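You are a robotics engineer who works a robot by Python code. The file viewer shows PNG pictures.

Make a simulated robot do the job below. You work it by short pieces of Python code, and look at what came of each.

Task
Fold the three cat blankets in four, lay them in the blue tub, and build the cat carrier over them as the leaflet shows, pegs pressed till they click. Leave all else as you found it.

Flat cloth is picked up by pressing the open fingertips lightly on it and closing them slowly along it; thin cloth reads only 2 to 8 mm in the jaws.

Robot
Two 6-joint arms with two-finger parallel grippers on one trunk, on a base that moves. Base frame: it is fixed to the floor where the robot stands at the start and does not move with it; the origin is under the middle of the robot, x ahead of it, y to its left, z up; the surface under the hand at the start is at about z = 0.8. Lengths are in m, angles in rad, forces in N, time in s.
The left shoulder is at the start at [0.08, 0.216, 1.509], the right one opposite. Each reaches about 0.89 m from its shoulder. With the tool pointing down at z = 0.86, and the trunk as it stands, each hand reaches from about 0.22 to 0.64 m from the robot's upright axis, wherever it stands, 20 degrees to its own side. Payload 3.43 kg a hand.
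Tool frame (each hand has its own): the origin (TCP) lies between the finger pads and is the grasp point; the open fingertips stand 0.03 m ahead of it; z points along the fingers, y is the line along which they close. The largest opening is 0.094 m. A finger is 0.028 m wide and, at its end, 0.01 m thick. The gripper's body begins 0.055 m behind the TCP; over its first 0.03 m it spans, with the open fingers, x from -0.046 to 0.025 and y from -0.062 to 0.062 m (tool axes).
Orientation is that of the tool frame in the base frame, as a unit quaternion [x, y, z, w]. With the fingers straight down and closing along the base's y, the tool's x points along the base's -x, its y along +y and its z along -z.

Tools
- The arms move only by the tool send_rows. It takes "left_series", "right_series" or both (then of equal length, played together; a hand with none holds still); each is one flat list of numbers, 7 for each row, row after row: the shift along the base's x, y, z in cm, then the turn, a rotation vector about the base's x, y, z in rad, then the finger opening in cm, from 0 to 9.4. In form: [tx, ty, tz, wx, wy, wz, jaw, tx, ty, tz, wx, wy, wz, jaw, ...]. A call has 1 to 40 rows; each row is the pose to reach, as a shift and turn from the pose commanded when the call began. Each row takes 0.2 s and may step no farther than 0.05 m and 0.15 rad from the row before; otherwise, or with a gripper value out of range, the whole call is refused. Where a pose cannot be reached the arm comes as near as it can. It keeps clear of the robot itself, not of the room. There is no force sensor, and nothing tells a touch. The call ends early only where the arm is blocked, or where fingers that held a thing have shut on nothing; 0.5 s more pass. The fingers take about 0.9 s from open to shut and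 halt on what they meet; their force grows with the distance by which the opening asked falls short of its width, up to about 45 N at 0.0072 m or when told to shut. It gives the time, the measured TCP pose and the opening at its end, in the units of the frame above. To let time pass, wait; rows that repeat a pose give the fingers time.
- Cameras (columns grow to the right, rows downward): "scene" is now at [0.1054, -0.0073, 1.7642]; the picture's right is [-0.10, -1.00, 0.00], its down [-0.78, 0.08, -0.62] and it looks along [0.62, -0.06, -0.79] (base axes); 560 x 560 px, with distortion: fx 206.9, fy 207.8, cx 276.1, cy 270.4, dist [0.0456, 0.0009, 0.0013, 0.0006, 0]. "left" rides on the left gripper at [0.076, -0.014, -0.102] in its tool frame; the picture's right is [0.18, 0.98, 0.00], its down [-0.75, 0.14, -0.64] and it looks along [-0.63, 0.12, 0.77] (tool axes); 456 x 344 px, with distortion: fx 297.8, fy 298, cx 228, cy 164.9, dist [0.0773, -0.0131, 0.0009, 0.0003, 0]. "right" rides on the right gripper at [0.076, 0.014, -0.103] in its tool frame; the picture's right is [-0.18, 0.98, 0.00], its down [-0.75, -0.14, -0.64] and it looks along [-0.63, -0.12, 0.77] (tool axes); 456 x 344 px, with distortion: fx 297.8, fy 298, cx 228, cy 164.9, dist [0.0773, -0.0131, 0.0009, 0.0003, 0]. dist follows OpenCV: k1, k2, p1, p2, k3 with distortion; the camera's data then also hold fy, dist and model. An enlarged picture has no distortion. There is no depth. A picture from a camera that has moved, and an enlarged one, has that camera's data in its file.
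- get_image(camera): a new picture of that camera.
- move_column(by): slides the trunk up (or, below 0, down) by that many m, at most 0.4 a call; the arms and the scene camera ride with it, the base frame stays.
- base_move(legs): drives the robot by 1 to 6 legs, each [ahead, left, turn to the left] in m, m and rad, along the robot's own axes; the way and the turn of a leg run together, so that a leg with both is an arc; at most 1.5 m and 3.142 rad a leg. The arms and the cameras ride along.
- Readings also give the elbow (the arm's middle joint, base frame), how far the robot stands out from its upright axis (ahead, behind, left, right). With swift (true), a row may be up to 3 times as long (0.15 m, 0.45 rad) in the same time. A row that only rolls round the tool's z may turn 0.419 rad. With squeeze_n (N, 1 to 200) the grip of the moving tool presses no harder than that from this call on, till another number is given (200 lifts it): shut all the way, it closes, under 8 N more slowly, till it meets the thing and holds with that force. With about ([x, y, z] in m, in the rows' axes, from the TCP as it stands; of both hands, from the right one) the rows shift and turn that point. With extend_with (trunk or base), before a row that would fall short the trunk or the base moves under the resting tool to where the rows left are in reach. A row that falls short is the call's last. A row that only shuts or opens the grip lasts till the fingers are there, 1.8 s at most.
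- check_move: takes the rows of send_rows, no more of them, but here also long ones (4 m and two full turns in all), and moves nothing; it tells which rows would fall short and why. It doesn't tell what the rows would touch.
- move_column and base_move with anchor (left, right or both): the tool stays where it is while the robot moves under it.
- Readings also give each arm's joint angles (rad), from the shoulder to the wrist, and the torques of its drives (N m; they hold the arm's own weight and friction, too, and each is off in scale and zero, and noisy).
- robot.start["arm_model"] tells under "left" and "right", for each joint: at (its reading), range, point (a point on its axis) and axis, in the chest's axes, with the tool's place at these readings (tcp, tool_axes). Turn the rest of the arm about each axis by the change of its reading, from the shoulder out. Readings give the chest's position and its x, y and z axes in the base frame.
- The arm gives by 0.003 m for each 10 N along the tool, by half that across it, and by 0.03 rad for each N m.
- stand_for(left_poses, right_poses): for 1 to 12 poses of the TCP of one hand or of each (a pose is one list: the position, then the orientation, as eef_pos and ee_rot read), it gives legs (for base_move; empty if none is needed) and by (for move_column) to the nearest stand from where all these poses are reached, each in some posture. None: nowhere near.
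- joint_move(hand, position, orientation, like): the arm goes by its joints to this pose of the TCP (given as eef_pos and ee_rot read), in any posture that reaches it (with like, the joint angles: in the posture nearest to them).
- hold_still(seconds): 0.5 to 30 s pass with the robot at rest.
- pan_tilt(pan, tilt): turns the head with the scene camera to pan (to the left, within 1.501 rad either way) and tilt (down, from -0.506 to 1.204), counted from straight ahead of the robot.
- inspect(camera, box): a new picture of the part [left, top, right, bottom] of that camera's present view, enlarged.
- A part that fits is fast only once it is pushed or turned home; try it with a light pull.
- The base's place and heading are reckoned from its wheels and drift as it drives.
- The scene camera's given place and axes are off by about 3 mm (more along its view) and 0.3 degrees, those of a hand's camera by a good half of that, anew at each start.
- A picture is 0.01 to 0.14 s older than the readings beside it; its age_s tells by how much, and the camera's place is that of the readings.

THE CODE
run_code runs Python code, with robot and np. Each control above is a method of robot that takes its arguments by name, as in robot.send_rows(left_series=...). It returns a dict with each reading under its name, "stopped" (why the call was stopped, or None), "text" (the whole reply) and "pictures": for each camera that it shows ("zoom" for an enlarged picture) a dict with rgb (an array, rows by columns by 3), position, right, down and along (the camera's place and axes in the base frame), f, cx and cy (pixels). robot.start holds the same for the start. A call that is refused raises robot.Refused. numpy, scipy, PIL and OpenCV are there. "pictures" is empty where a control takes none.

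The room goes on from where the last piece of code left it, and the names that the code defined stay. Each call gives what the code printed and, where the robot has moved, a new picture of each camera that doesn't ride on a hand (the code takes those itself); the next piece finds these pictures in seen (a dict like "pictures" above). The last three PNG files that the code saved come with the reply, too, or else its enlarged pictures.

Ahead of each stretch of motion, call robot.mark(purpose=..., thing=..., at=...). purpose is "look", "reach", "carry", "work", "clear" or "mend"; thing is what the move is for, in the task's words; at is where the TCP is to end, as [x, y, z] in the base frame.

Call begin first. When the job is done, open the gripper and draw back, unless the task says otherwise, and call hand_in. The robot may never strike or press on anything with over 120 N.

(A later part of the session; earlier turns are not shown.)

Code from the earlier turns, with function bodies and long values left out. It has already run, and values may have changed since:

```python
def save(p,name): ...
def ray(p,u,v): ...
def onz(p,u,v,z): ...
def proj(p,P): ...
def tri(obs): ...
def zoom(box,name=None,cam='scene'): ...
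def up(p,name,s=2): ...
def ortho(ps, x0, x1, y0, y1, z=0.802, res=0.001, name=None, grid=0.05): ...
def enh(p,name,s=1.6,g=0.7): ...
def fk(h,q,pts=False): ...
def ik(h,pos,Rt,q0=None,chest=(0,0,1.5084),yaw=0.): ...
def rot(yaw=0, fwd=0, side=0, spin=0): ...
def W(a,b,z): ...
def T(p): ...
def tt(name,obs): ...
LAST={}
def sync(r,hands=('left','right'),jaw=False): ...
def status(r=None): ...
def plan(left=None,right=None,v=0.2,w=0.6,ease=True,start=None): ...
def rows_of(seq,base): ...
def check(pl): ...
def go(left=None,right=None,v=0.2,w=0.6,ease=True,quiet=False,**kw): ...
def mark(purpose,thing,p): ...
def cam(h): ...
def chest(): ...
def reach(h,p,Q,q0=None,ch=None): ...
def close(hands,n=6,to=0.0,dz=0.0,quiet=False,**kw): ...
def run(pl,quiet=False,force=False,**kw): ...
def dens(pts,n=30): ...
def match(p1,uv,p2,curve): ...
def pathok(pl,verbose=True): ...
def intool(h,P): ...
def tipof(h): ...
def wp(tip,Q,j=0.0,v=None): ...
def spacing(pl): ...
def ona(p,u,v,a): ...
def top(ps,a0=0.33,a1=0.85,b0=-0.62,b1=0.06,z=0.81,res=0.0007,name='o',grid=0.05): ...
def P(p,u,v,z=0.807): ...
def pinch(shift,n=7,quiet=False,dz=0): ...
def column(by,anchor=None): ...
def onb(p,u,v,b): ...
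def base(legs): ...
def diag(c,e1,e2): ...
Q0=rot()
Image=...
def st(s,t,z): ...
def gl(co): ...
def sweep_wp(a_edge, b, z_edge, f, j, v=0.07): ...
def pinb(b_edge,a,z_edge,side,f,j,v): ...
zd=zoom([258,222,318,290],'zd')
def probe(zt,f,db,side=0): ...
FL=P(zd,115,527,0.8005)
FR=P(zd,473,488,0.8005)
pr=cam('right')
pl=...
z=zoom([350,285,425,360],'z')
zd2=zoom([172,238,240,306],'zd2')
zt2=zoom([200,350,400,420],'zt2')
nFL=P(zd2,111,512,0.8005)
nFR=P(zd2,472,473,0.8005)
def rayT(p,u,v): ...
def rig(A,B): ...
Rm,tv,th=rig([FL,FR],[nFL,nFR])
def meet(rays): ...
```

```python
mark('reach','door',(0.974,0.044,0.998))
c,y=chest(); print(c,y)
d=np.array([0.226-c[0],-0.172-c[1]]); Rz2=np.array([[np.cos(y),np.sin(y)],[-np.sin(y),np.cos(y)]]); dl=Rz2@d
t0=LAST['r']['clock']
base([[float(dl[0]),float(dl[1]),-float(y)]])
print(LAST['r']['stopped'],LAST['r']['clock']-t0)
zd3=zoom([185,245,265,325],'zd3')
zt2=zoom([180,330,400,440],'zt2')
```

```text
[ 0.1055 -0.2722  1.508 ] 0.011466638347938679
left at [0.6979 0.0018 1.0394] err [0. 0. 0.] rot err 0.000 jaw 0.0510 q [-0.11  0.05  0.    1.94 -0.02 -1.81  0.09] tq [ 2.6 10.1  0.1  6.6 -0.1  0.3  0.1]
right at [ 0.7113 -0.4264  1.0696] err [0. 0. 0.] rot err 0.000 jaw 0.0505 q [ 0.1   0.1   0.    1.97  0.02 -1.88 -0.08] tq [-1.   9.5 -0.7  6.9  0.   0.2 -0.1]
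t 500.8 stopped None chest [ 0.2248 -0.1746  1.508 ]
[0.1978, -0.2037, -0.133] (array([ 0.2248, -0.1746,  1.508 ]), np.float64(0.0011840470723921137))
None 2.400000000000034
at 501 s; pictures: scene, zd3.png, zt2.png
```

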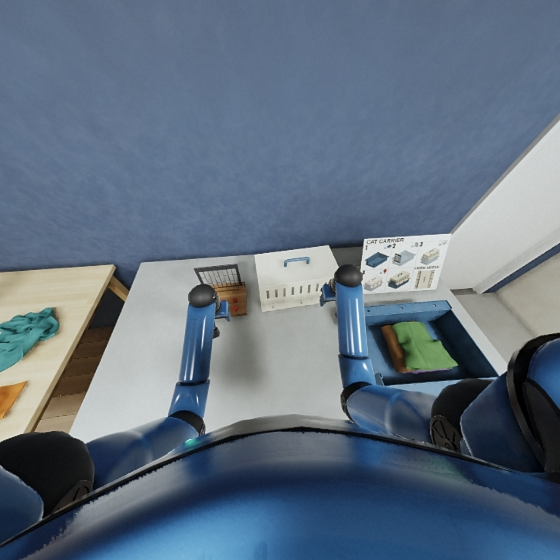

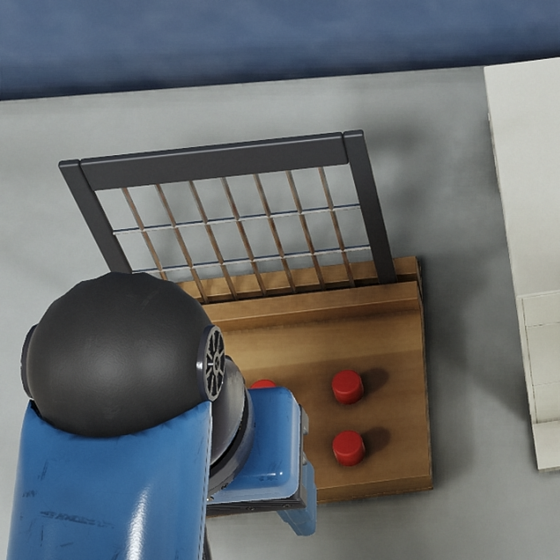

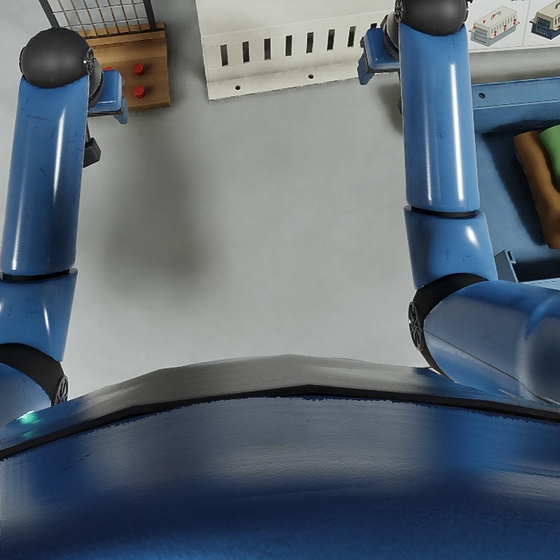

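```python
zq=zoom([190,260,245,280],'zq'); enh(zq,'zqe',1.9,0.6)
print(P(zd3,59,165,1.012),P(zd3,363,135,1.012),P(zd3,58,161,1.012),P(zd3,362,130,1.012))
print(P(zd3,433,489,0.8005))
```

```text
[0.9652 0.1415 1.012 ] [ 0.9722 -0.0577  1.012 ] [0.9687 0.1427 1.012 ] [ 0.9767 -0.0569  1.012 ]
[ 0.8145 -0.0799  0.8005]
at 501 s; pictures: zq.png, zqe.png
```

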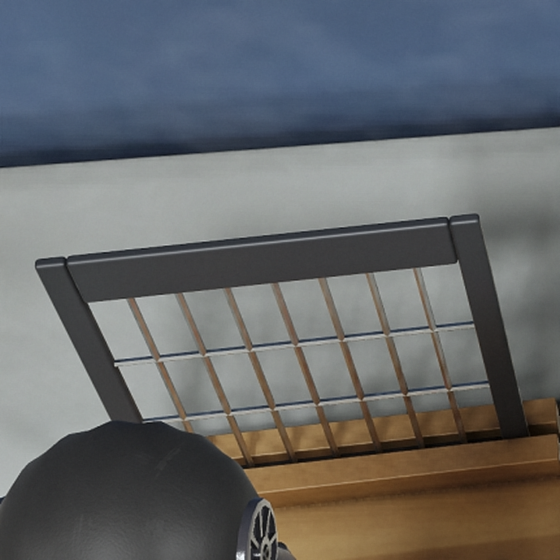

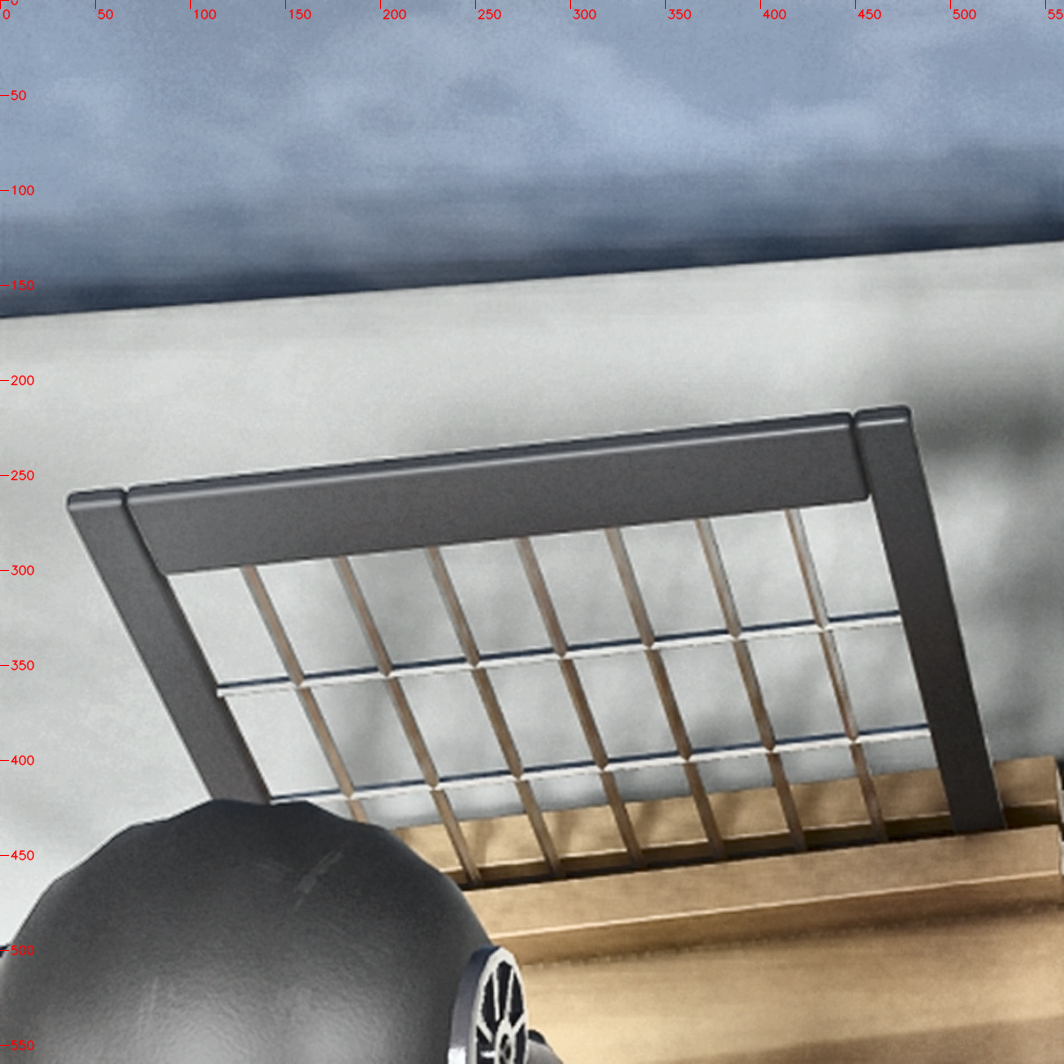

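```python
D0=np.array([0.9707,0.0423]); QD=rot(yaw=2.2,spin=90)
c,y=chest()
for ch in (1.31,1.30,1.29,1.28): print(ch,reach('left',np.r_[D0,0.997],QD,ch=np.array([c[0],c[1],ch])))
zt_=0.967+(c[2]-1.29)
pl=plan(left=[wp((0.83,0.03,1.12),rot(fwd=14,spin=45),0.04),wp((D0[0],D0[1],zt_),QD,0.03)],right=[wp((0.715,-0.41,1.13),rot(fwd=25),0.05)],v=0.2,w=0.7)
pathok(pl); check(pl)
```

```text
1.31 (array([ 0.0007,  1.1586,  0.    ,  0.5373, -0.    , -1.6963,  1.6074]), 8.249560967602596e-09)
1.3 (array([ 0.0007,  1.1606,  0.    ,  0.5644, -0.    , -1.7254,  1.6074]), 4.250211297392751e-09)
1.29 (array([ 0.0007,  1.1646,  0.    ,  0.5873, -0.    , -1.7523,  1.6074]), 2.5067345021937346e-09)
1.28 (array([ 0.0007,  1.1704,  0.    ,  0.6066, -0.    , -1.7774,  1.6074]), 2.1032613273093733e-09)
left 14 worst 0.0000 end [ 0.    1.16  0.    0.59 -0.   -1.75  1.61] min [-0.1   0.06  0.    0.59 -0.03 -1.97  0.12] max [ 0.    1.16  0.    1.93 -0.   -1.75  1.61]
right 14 worst 0.0000 end [ 0.07  0.06  0.    2.28  0.03 -1.91 -0.05] min [ 0.06  0.06  0.    1.99  0.02 -1.95 -0.07] max [ 0.1   0.1   0.    2.28  0.03 -1.89 -0.05]
14 rows; check: every row is in reach
at 501 s; pictures: scene
```

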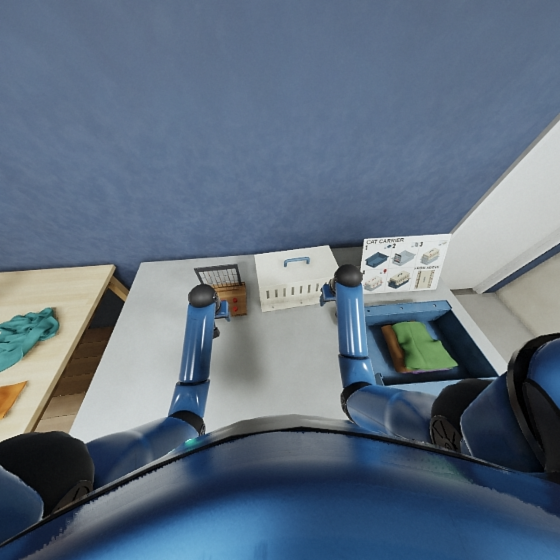

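```python
print(reach('left',np.r_[D0,0.997],QD,ch=np.array([c[0],c[1],1.33])))
zt_=0.967+(c[2]-1.33)
pl=plan(left=[wp((0.83,0.03,1.10),rot(fwd=12,spin=45),0.04),wp((D0[0],D0[1],zt_),QD,0.03)],right=[wp((0.715,-0.41,1.095),rot(fwd=20),0.05)],v=0.2,w=0.7)
pathok(pl); run(pl,quiet=True)
column(-0.118)
pl_=cam('left'); enh(pl_,'l',2.2,0.8)
```

```text
(array([ 0.0007,  1.1634,  0.    ,  0.4646, -0.    , -1.6285,  1.6074]), 1.5350088387878544e-11)
left 14 worst 0.0000 end [ 0.    1.16  0.    0.46 -0.   -1.63  1.61] min [-0.1   0.07  0.    0.46 -0.02 -1.92  0.12] max [ 0.    1.16  0.    1.93 -0.   -1.63  1.61]
right 14 worst 0.0000 end [ 0.06  0.06  0.    2.18  0.02 -1.89 -0.05] min [ 0.06  0.06  0.    1.98  0.02 -1.92 -0.07] max [ 0.09  0.1   0.    2.18  0.02 -1.88 -0.05]
left at [0.9704 0.0422 1.0571] err [-0.3 -0.1  0. ] rot err 0.002 jaw 0.0300 q [ 0.    1.15  0.    0.48 -0.   -1.64  1.61] tq [ 2.6 24.7 -0.   6.5 -0.1  0.2  0. ]
right at [ 0.7042 -0.4099  1.0056] err [-0.6  0.1  0.3] rot err 0.004 jaw 0.0505 q [ 0.06  0.06  0.    2.18  0.02 -1.89 -0.05] tq [-1.1  8.3 -0.5  6.5  0.   0.5 -0.1]
t 506.0 stopped None chest [ 0.2247 -0.1747  1.3901]
at 506 s; pictures: scene, l.png
```

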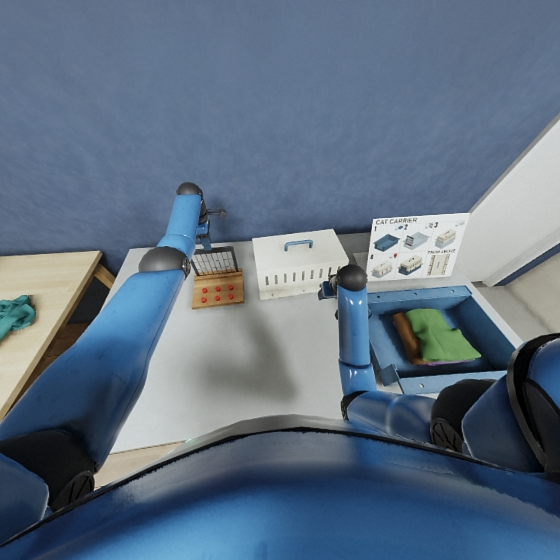

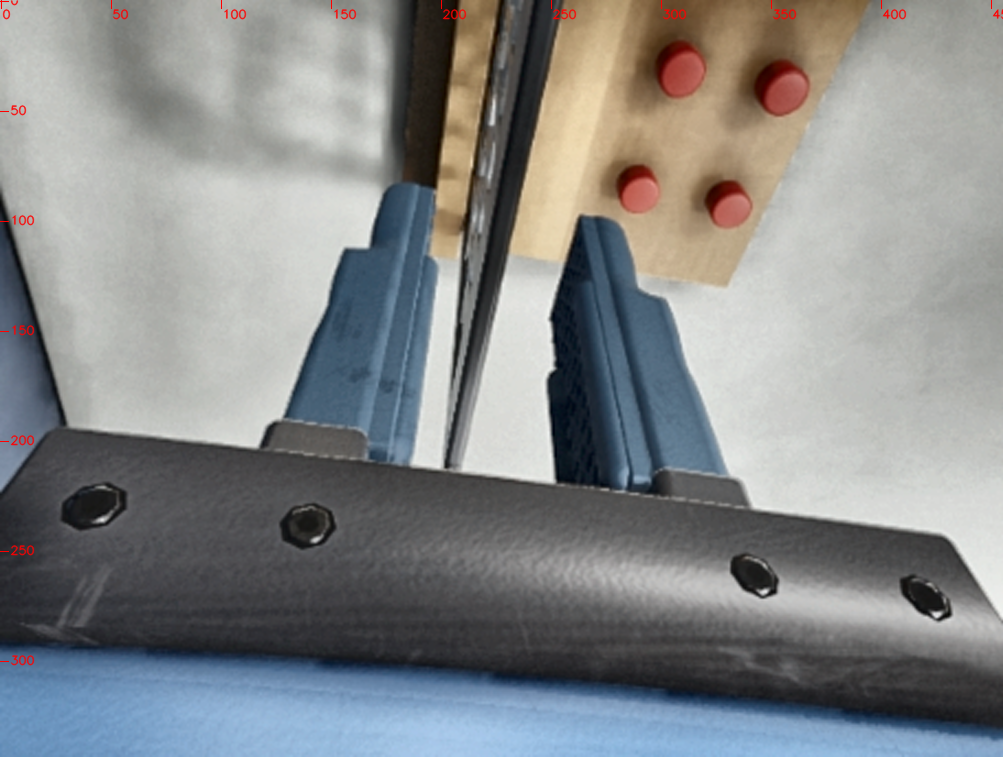

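```python
zh=zoom([180,0,290,215],'zh',cam='left'); enh(zh,'zhe',2.4,0.5)
for uv in [(245,2),(253,2),(224,100),(231,100),(204,205),(209,205)]: print(uv,P(pl_,*uv,1.012))
for uv in [(309,29),(355,38),(290,84),(331,91)]: print(uv,P(pl_,*uv,0.8345))
```

```text
(245, 2) [ 0.9736 -0.005   1.012 ]
(253, 2) [ 0.9702 -0.0057  1.012 ]
(224, 100) [0.9727 0.0428 1.012 ]
(231, 100) [0.969  0.0419 1.012 ]
(204, 205) [0.9691 0.1283 1.012 ]
(209, 205) [0.9656 0.1275 1.012 ]
(309, 29) [0.8874 0.0388 0.8345]
(355, 38) [0.838  0.0373 0.8345]
(290, 84) [0.8851 0.0983 0.8345]
(331, 91) [0.8356 0.0964 0.8345]
at 506 s; pictures: zh.png, zhe.png
```

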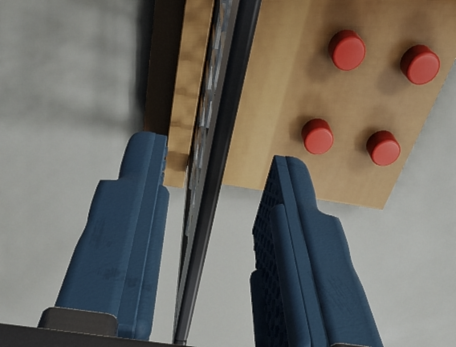

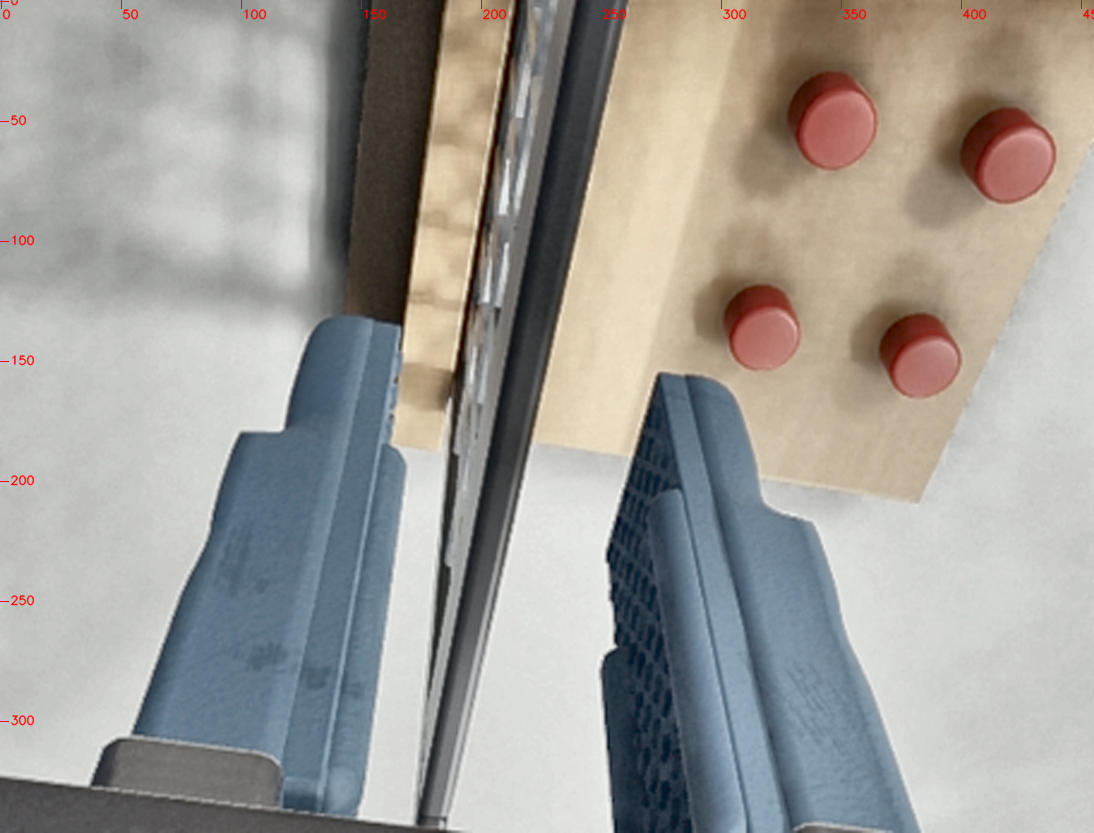

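```python
column(-0.060)
close(['left'],5)
pl_=cam('left'); enh(pl_,'l',1.8,0.8)
zg=zoom([175,215,255,305],'zg')
```

```text
left at [0.9712 0.0422 0.9976] err [ 0.5 -0.1  0.4] rot err 0.004 jaw 0.0300 q [ 0.    1.16  0.    0.48 -0.   -1.64  1.61] tq [ 2.7 24.6 -0.1  6.4 -0.1  0.2  0.1]
right at [ 0.7053 -0.4099  0.9463] err [0.6 0.1 0.9] rot err 0.003 jaw 0.0505 q [ 0.06  0.06  0.    2.18  0.02 -1.89 -0.05] tq [-0.8  8.2 -0.8  6.4  0.   0.4 -0. ]
t 507.3 stopped None chest [ 0.225  -0.1747  1.3302]
left at [0.9706 0.0426 0.9967] err [-0.1  0.3 -0.5] rot err 0.003 jaw 0.0097 q [ 0.    1.16  0.    0.48 -0.   -1.64  1.61] tq [ 2.8 26.5  0.   6.9 -0.1  0.2  0. ]
right at [ 0.7047 -0.4097  0.945 ] err [-0.1  0.3 -0.4] rot err 0.004 jaw 0.0505 q [ 0.06  0.06  0.    2.18  0.02 -1.89 -0.05] tq [-0.9  8.3 -0.6  6.7  0.   0.4 -0.1]
t 509.4 stopped None chest [ 0.2251 -0.1746  1.3302]
at 509 s; pictures: scene, l.png, zg.png
```

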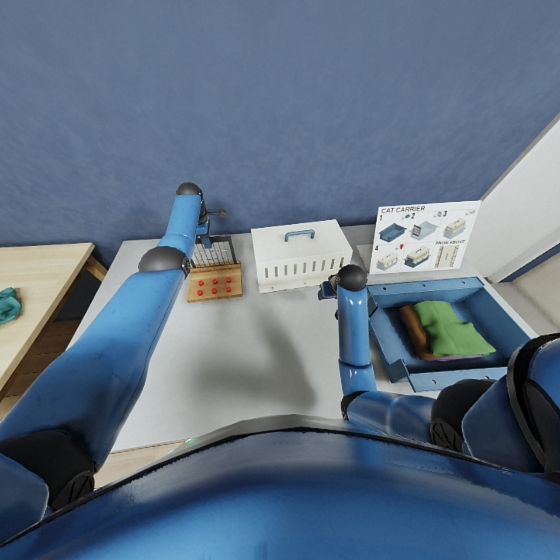

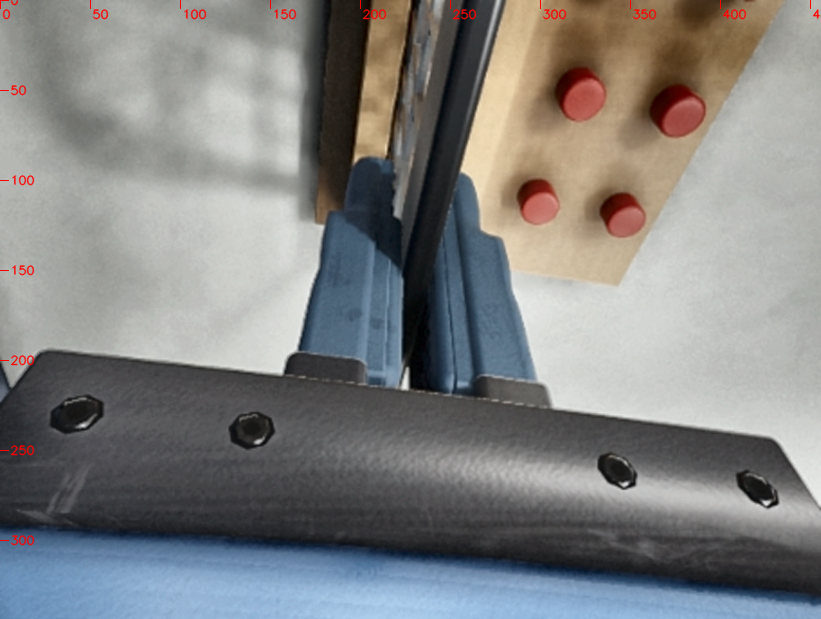

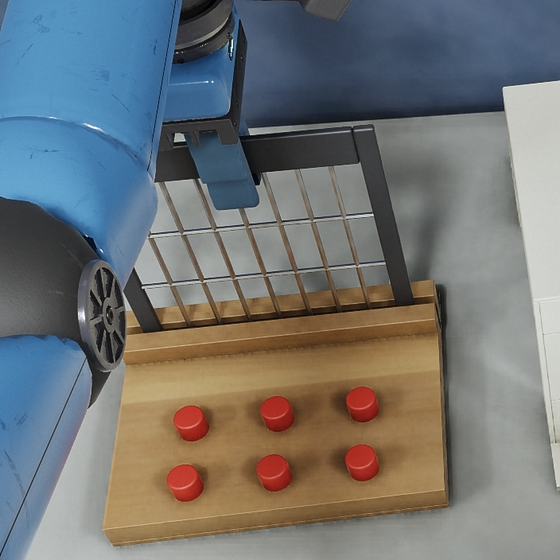

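```python
mark('carry','door',(0.572,-0.58,1.0))
column(0.178)
zg=zoom([165,215,255,315],'zg'); enh(zg,'zge',1.8,0.7)
ztub=zoom([355,290,415,400],'ztub'); enh(ztub,'ztube',1.8,0.7)
```

```text
left at [0.9706 0.0425 1.1738] err [-0.1  0.2 -0.7] rot err 0.003 jaw 0.0097 q [ 0.    1.16  0.    0.48 -0.   -1.64  1.61] tq [ 2.9 26.7 -0.2  7.4 -0.   0.1  0. ]
right at [ 0.7049 -0.4097  1.1227] err [0.1 0.3 0. ] rot err 0.004 jaw 0.0505 q [ 0.06  0.06  0.    2.18  0.02 -1.89 -0.05] tq [-1.   9.1 -0.9  7.   0.   0.2 -0. ]
t 512.1 stopped None chest [ 0.2253 -0.1746  1.5075]
at 512 s; pictures: scene, zge.png, ztub.png, ztube.png
```

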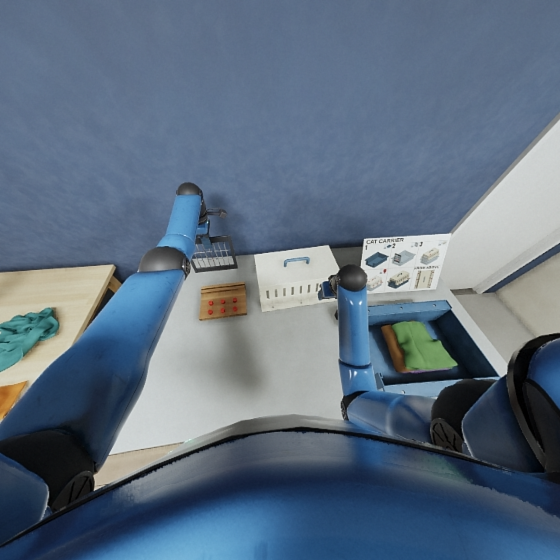

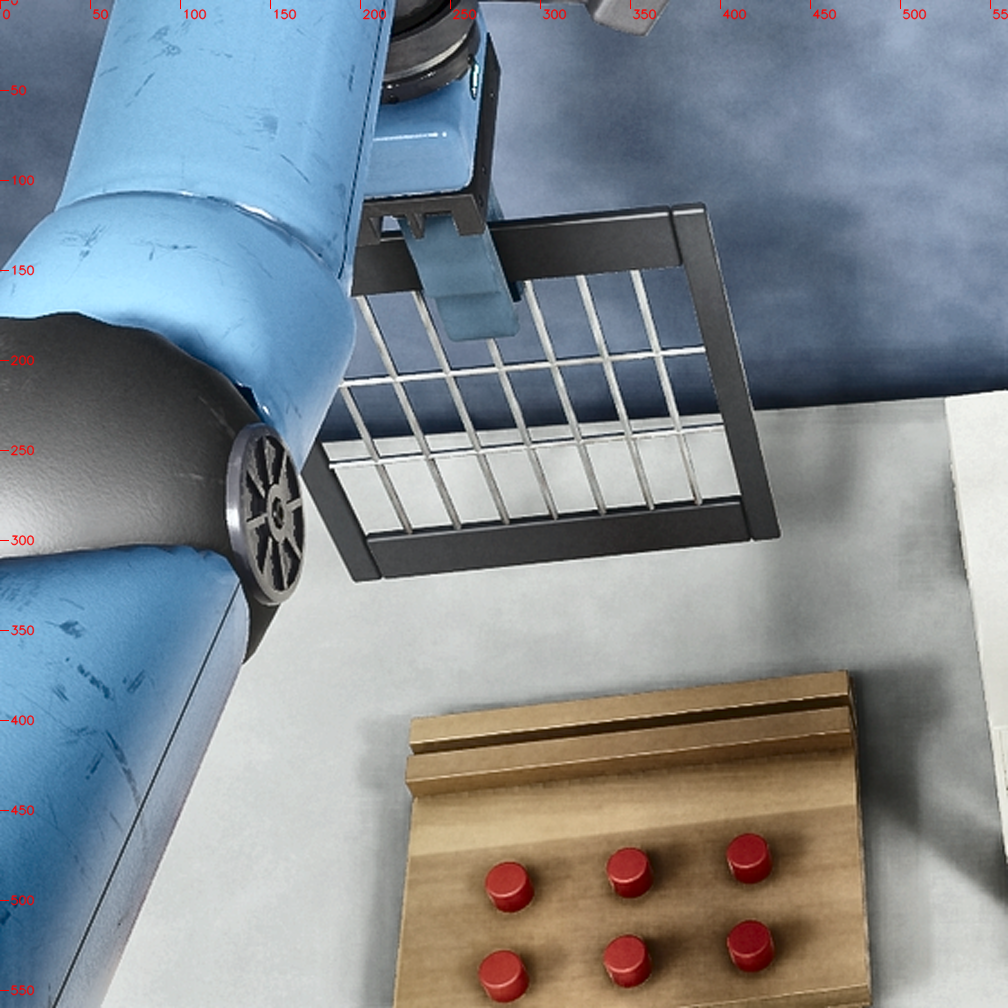

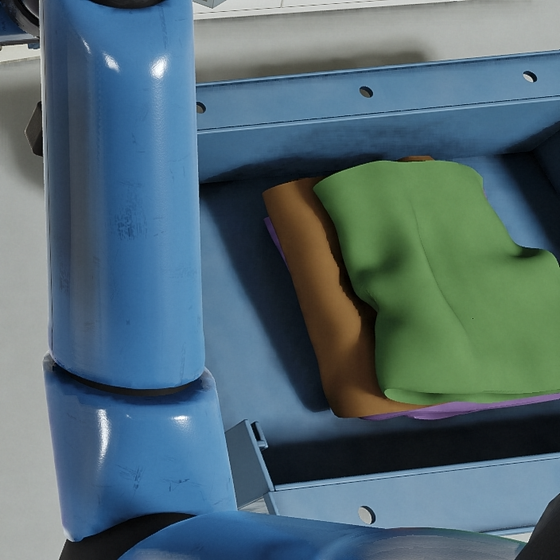

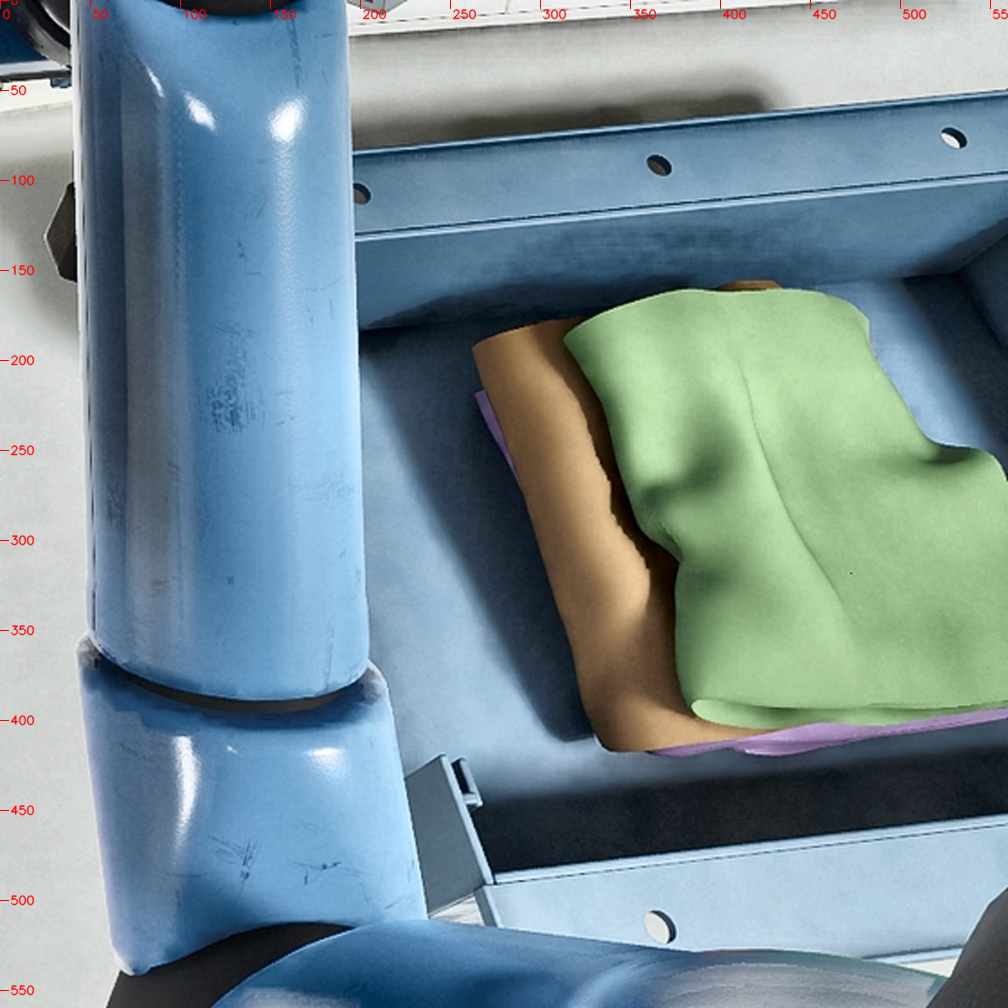

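```python
zh=zoom([170,0,310,220],'zh',cam='left'); enh(zh,'zhe',2.4,0.5)
print(tipof('left'))
# door plane: front face
def onplane(p,u,v,p0,n):
    o,d=rayT(p,u,v); return o+d*((p0-o)@n)/(d@n)
nD=np.array([np.cos(np.radians(2.2)),np.sin(np.radians(2.2)),0]); pD=np.array([0.9706,0.0425,1.17])-0.003*nD
for uv in [(393,115),(433,298),(196,323)]: print(uv,onplane(zg,*uv,pD,nD))
```

```text
[0.9707 0.0423 1.1445]
(393, 115) [ 0.9715 -0.0585  1.1924]
(433, 298) [ 0.9714 -0.0568  0.9833]
(196, 323) [0.9638 0.142  0.9824]
at 512 s; pictures: zh.png, zhe.png
```

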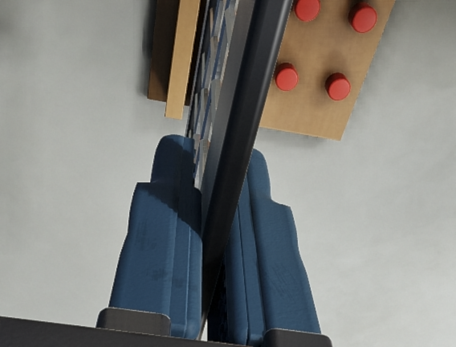

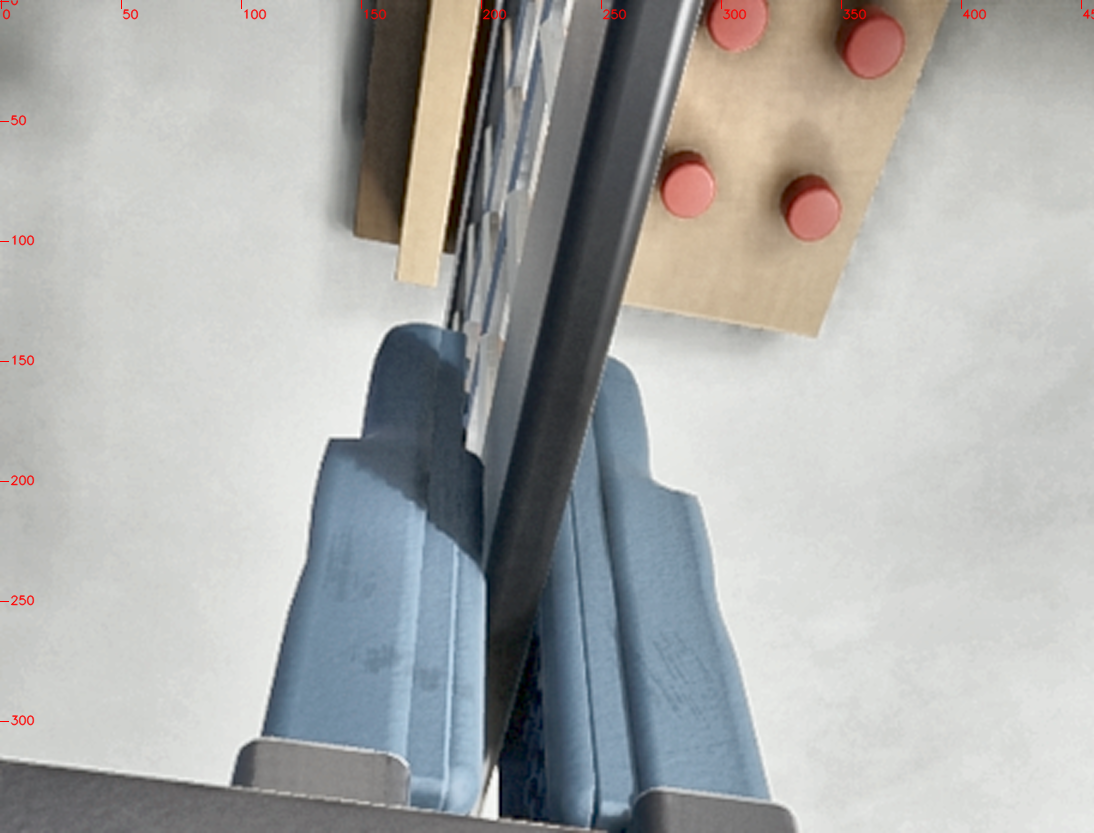

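```python
for ba,bb in [(0.02,-0.56),(-0.02,-0.60),(-0.04,-0.60),(0.05,-0.48),(0.10,-0.40)]:
    out=[]
    for zz in (1.14,1.12,1.0):
        q,e=reach('left',np.array([0.572,-0.583,zz]),Q0,ch=np.array([ba,bb,1.508])); out.append((np.round(q[[0,1,3,5]],2).tolist(),round(e,4)))
    print(ba,bb,out)
```

```text
0.02 -0.56 [([-0.47, 0.57, 1.48, -2.01], 0.0127), ([-0.47, 0.57, 1.44, -2.01], 0.0011), ([-0.47, 0.51, 1.16, -1.67], 0.0)]
-0.02 -0.6 [([-0.37, 0.64, 1.37, -2.01], 0.0026), ([-0.37, 0.63, 1.34, -1.97], 0.0), ([-0.37, 0.58, 1.04, -1.62], 0.0)]
-0.04 -0.6 [([-0.36, 0.7, 1.27, -1.97], 0.0), ([-0.36, 0.68, 1.24, -1.92], 0.0), ([-0.36, 0.66, 0.9, -1.56], 0.0)]
0.05 -0.48 [([-0.63, 0.63, 1.39, -2.01], 0.0049), ([-0.63, 0.61, 1.36, -1.98], 0.0), ([-0.63, 0.57, 1.06, -1.63], 0.0)]
0.1 -0.4 [([-0.79, 0.67, 1.32, -1.99], 0.0), ([-0.79, 0.66, 1.29, -1.94], 0.0), ([-0.79, 0.62, 0.97, -1.59], 0.0)]
at 512 s; pictures: none, as the robot has not moved
```

```python
def drive(a,b,yaw=0.0):
    c,y=chest(); d=np.array([a-c[0],b-c[1]]); Rz2=np.array([[np.cos(y),np.sin(y)],[-np.sin(y),np.cos(y)]]); dl=Rz2@d
    base([[float(dl[0]),float(dl[1]),float(yaw-y)]])
    print('stopped',LAST['r']['stopped'])
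drive(-0.06,-0.65)
p=cam('scene'); enh(p,'s',2,0.9)
```

```text
left at [ 0.6861 -0.4348  1.1749] err [0. 0. 0.] rot err 0.000 jaw 0.0097 q [ 0.    1.16  0.    0.48 -0.   -1.64  1.61] tq [ 2.7 26.2 -0.1  7.  -0.1  0.2  0. ]
right at [ 0.4204 -0.8868  1.1233] err [0. 0. 0.] rot err 0.000 jaw 0.0505 q [ 0.06  0.06  0.    2.18  0.02 -1.89 -0.05] tq [-1.6  8.3 -0.4  6.7  0.   0.3 -0.1]
t 517.2 stopped None chest [-0.0594 -0.6519  1.5076]
[-0.1458, -0.6358, -0.138] (array([-0.0594, -0.6519,  1.5076]), np.float64(0.0014812938468092285))
stopped None
at 517 s; pictures: scene, s.png
```

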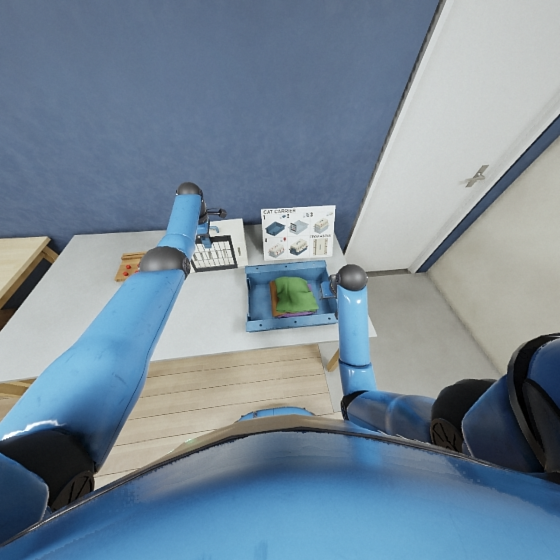

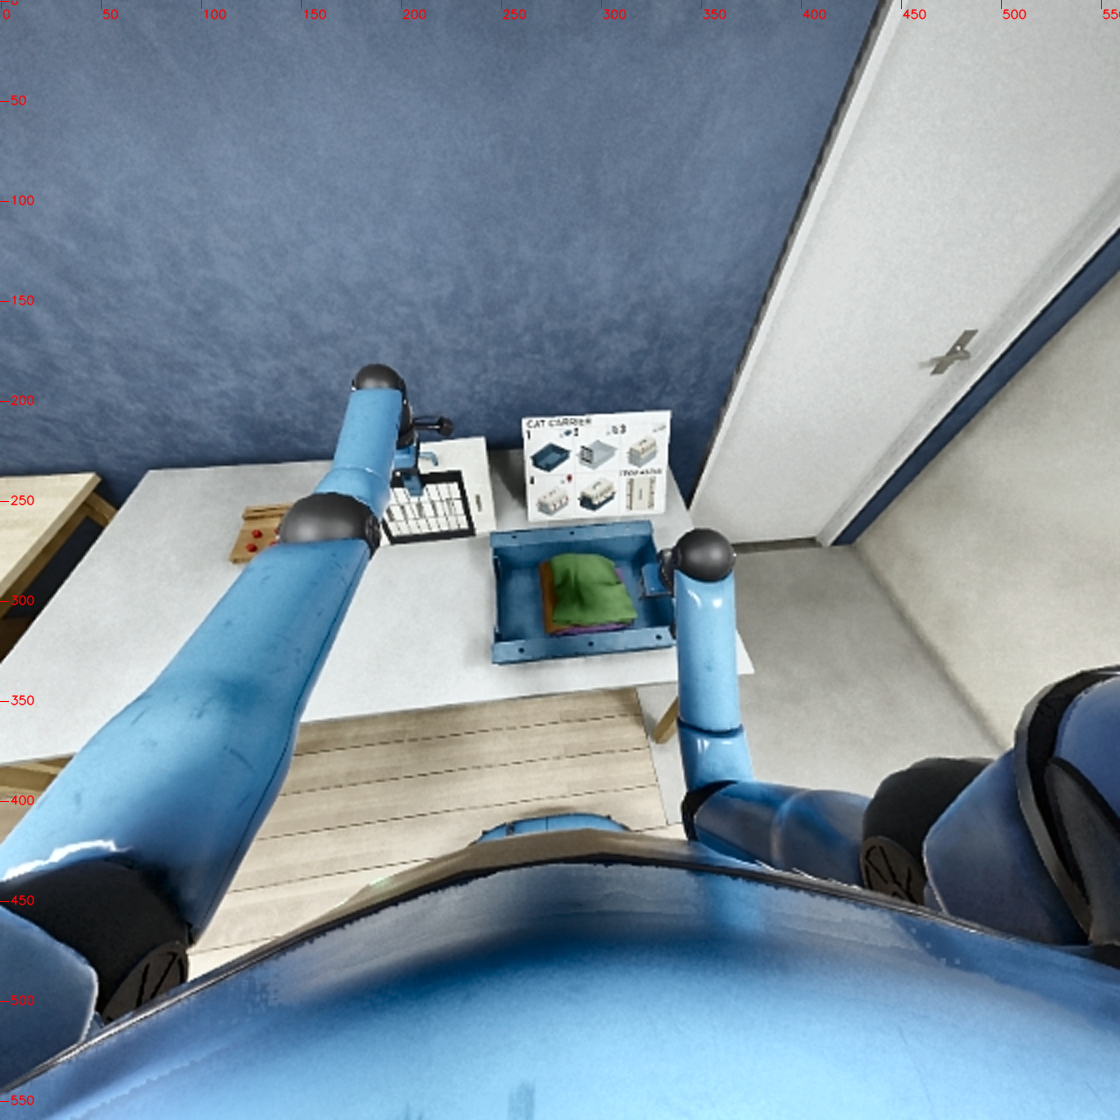

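```python
zA=zoom([238,262,268,292],'zA'); enh(zA,'zAe',1.8,0.7)
zB=zoom([238,305,268,335],'zB'); enh(zB,'zBe',1.8,0.7)
zT=zoom([240,245,345,350],'zT'); enh(zT,'zTe',1.9,0.8)
for n in ('zAe','zBe','zTe'): Image.open(n+'.png').save(n+'2.png')
```

```text
at 517 s; pictures: zAe2.png, zBe2.png, zTe2.png
```

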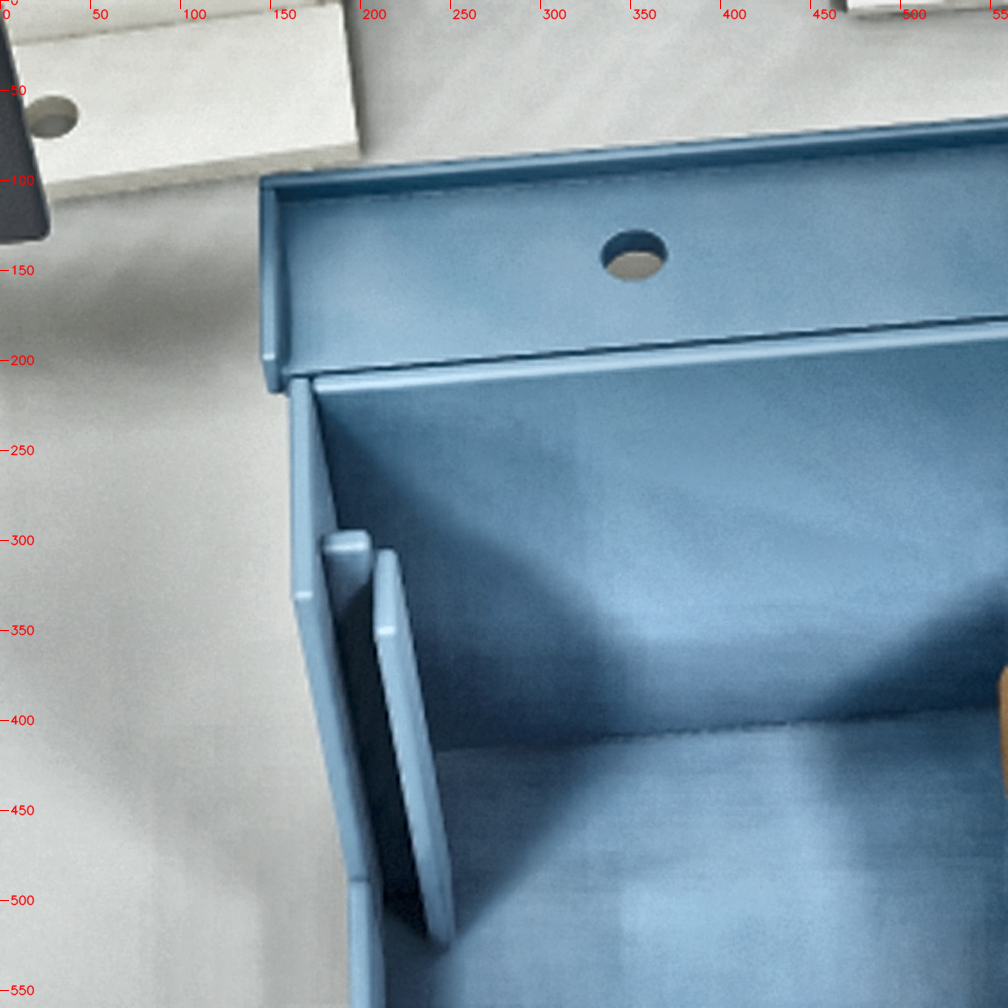

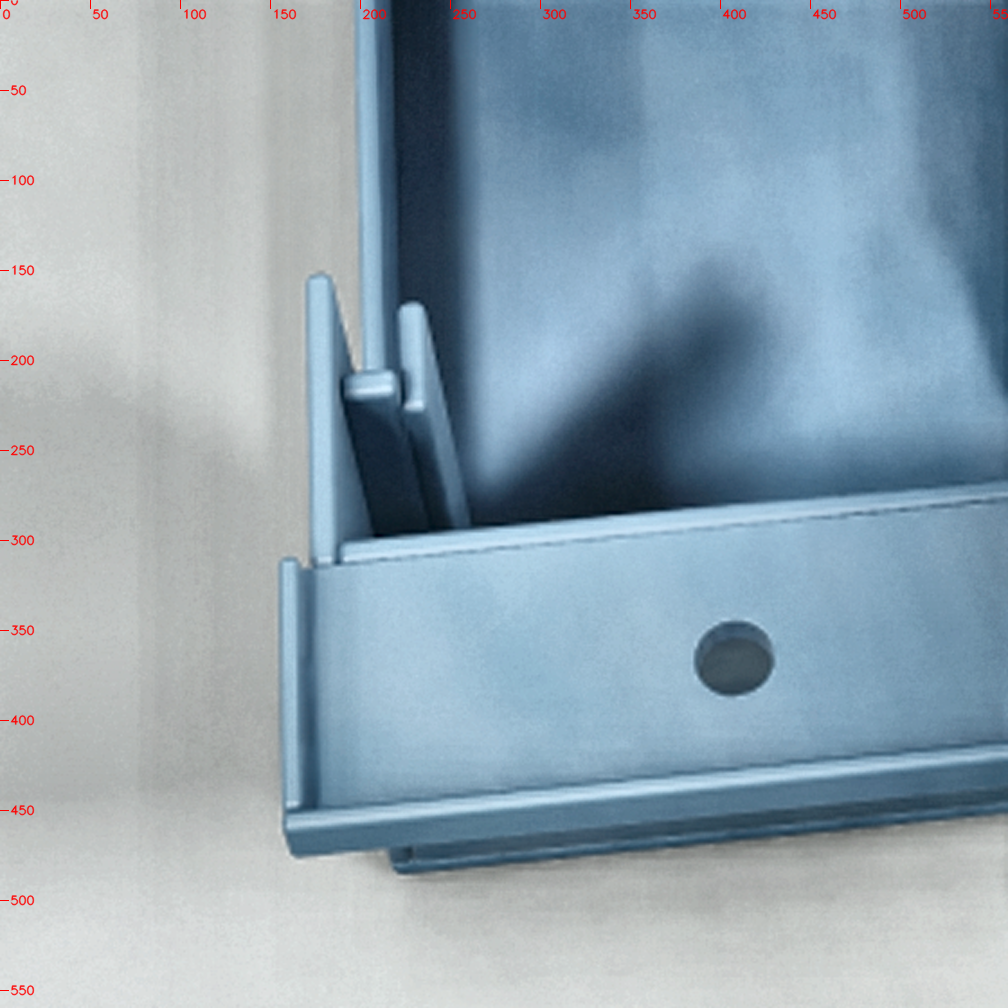

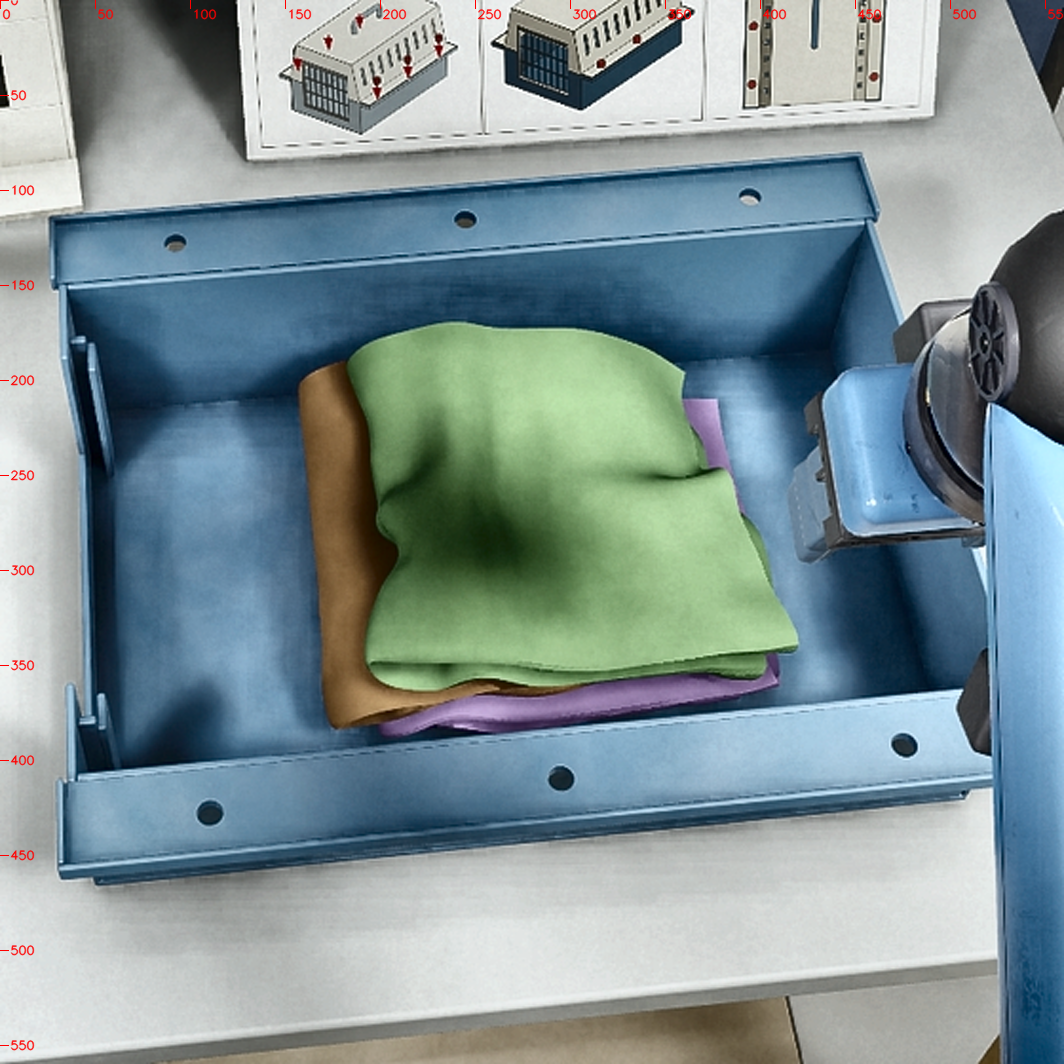

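```python
pr=cam('right'); enh(pr,'r',2.2,0.8)
for n,p_,uv in [('far wall in',zA,(173,330)),('far wall out',zA,(162,331)),('far wall in2',zA,(172,212)),('near wall in',zB,(184,154)),('near wall out',zB,(170,154)),('near wall in2',zB,(186,310))]: print(n,P(p_,*uv,0.922))
for zz in (0.922,0.912,0.907):
    print(zz,[(n,np.round(P(p_,*uv,zz),4).tolist()) for n,p_,uv in [('far end L',zA,(180,306)),('far end R',zA,(205,305)),('far rib',zA,(208,350)),('near end L',zB,(191,208)),('near end R',zB,(221,206)),('near rib',zB,(222,170))]])
print([np.round(P(zT,*uv,0.922),4).tolist() for uv in [(92.5,128),(245,115.5),(394.5,103.5),(110.5,427.5),(295,409.5),(476,392)]])
```

```text
far wall in [ 0.6576 -0.5693  0.922 ]
far wall out [ 0.6575 -0.566   0.922 ]
far wall in2 [ 0.702  -0.5693  0.922 ]
near wall in [ 0.4805 -0.5713  0.922 ]
near wall out [ 0.4809 -0.5676  0.922 ]
near wall in2 [ 0.4361 -0.5715  0.922 ]
0.922 [('far end L', [0.6662, -0.5714, 0.922]), ('far end R', [0.6659, -0.5789, 0.922]), ('far rib', [0.6493, -0.5796, 0.922]), ('near end L', [0.4647, -0.573, 0.922]), ('near end R', [0.4645, -0.5809, 0.922]), ('near rib', [0.4749, -0.5813, 0.922])]
0.912 [('far end L', [0.6736, -0.5704, 0.912]), ('far end R', [0.6733, -0.5779, 0.912]), ('far rib', [0.6565, -0.5786, 0.912]), ('near end L', [0.4697, -0.572, 0.912]), ('near end R', [0.4695, -0.58, 0.912]), ('near rib', [0.48, -0.5804, 0.912])]
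0.907 [('far end L', [0.6773, -0.5699, 0.907]), ('far end R', [0.677, -0.5775, 0.907]), ('far rib', [0.6601, -0.5781, 0.907]), ('near end L', [0.4721, -0.5715, 0.907]), ('near end R', [0.472, -0.5795, 0.907]), ('near rib', [0.4825, -0.5799, 0.907])]
[[0.7242, -0.6252, 0.922], [0.7258, -0.7746, 0.922], [0.7271, -0.9236, 0.922], [0.4158, -0.6277, 0.922], [0.4171, -0.777, 0.922], [0.4182, -0.9266, 0.922]]
at 517 s; pictures: r.png
```

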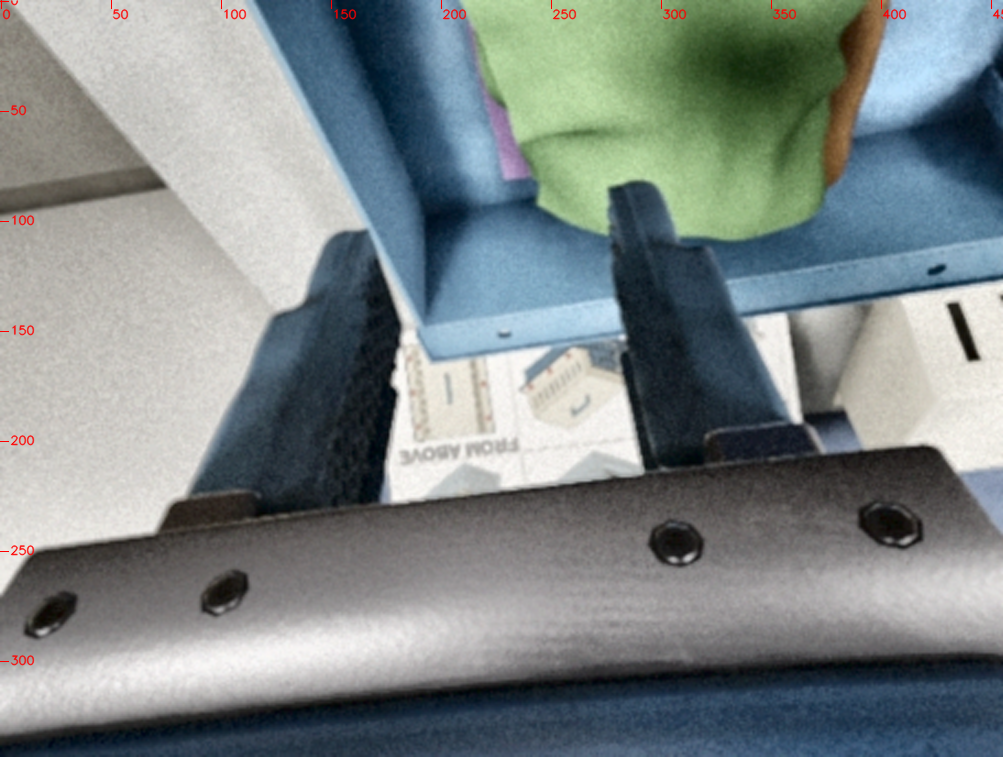

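```python
tt('hole far right',[(zT,394.5,103.5),(pr,228.5,150.5)]); tt('hole far left',[(zT,92.5,128),(pr,425,122)])
QS=rot(yaw=0.55)
mark('carry','door',(0.5715,-0.575,1.135))
pl=plan(left=[wp((0.63,-0.50,1.135),rot(fwd=3,spin=42)),wp((0.5715,-0.576,1.105),QS)],v=0.15,w=0.6)
pathok(pl); run(pl)
zA2=zoom([232,250,274,292],'zA2'); enh(zA2,'zA2e',1.8,0.7)
zB2=zoom([232,293,274,335],'zB2'); enh(zB2,'zB2e',1.8,0.7)
pl_=cam('left'); enh(pl_,'l',2.2,0.7)
for n in ('zA2e','zB2e','l'): Image.open(n+'.png').save(n+'_.png')
```

```text
hole far right T [ 0.7305 -0.9263  0.9186] [0.0015, 0.0015]
hole far left T [ 0.7262 -0.6262  0.922 ] [0.0019, 0.0019]
left 16 worst 0.0000 end [-0.25  0.7   0.    1.26  0.   -1.96  0.26] min [-0.25  0.7   0.    0.51 -0.01 -1.96  0.26] max [-0.    1.14  0.    1.26  0.   -1.65  1.58]
left at [ 0.5719 -0.5762  1.1351] err [ 0.4 -0.2  0.1] rot err 0.009 jaw 0.0097 q [-0.25  0.7   0.    1.26  0.   -1.96  0.26] tq [ 2.8 21.9 -0.   6.5 -0.1  0.   0. ]
right at [ 0.4204 -0.887   1.1232] err [ 0.  -0.2 -0.1] rot err 0.000 jaw 0.0505 q [ 0.06  0.06  0.    2.18  0.02 -1.89 -0.05] tq [-1.6  8.6 -0.5  6.6  0.1  0.3 -0. ]
t 520.6 stopped None chest [-0.0594 -0.652   1.5076]
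at 521 s; pictures: scene, zA2e_.png, zB2e_.png, l_.png
```

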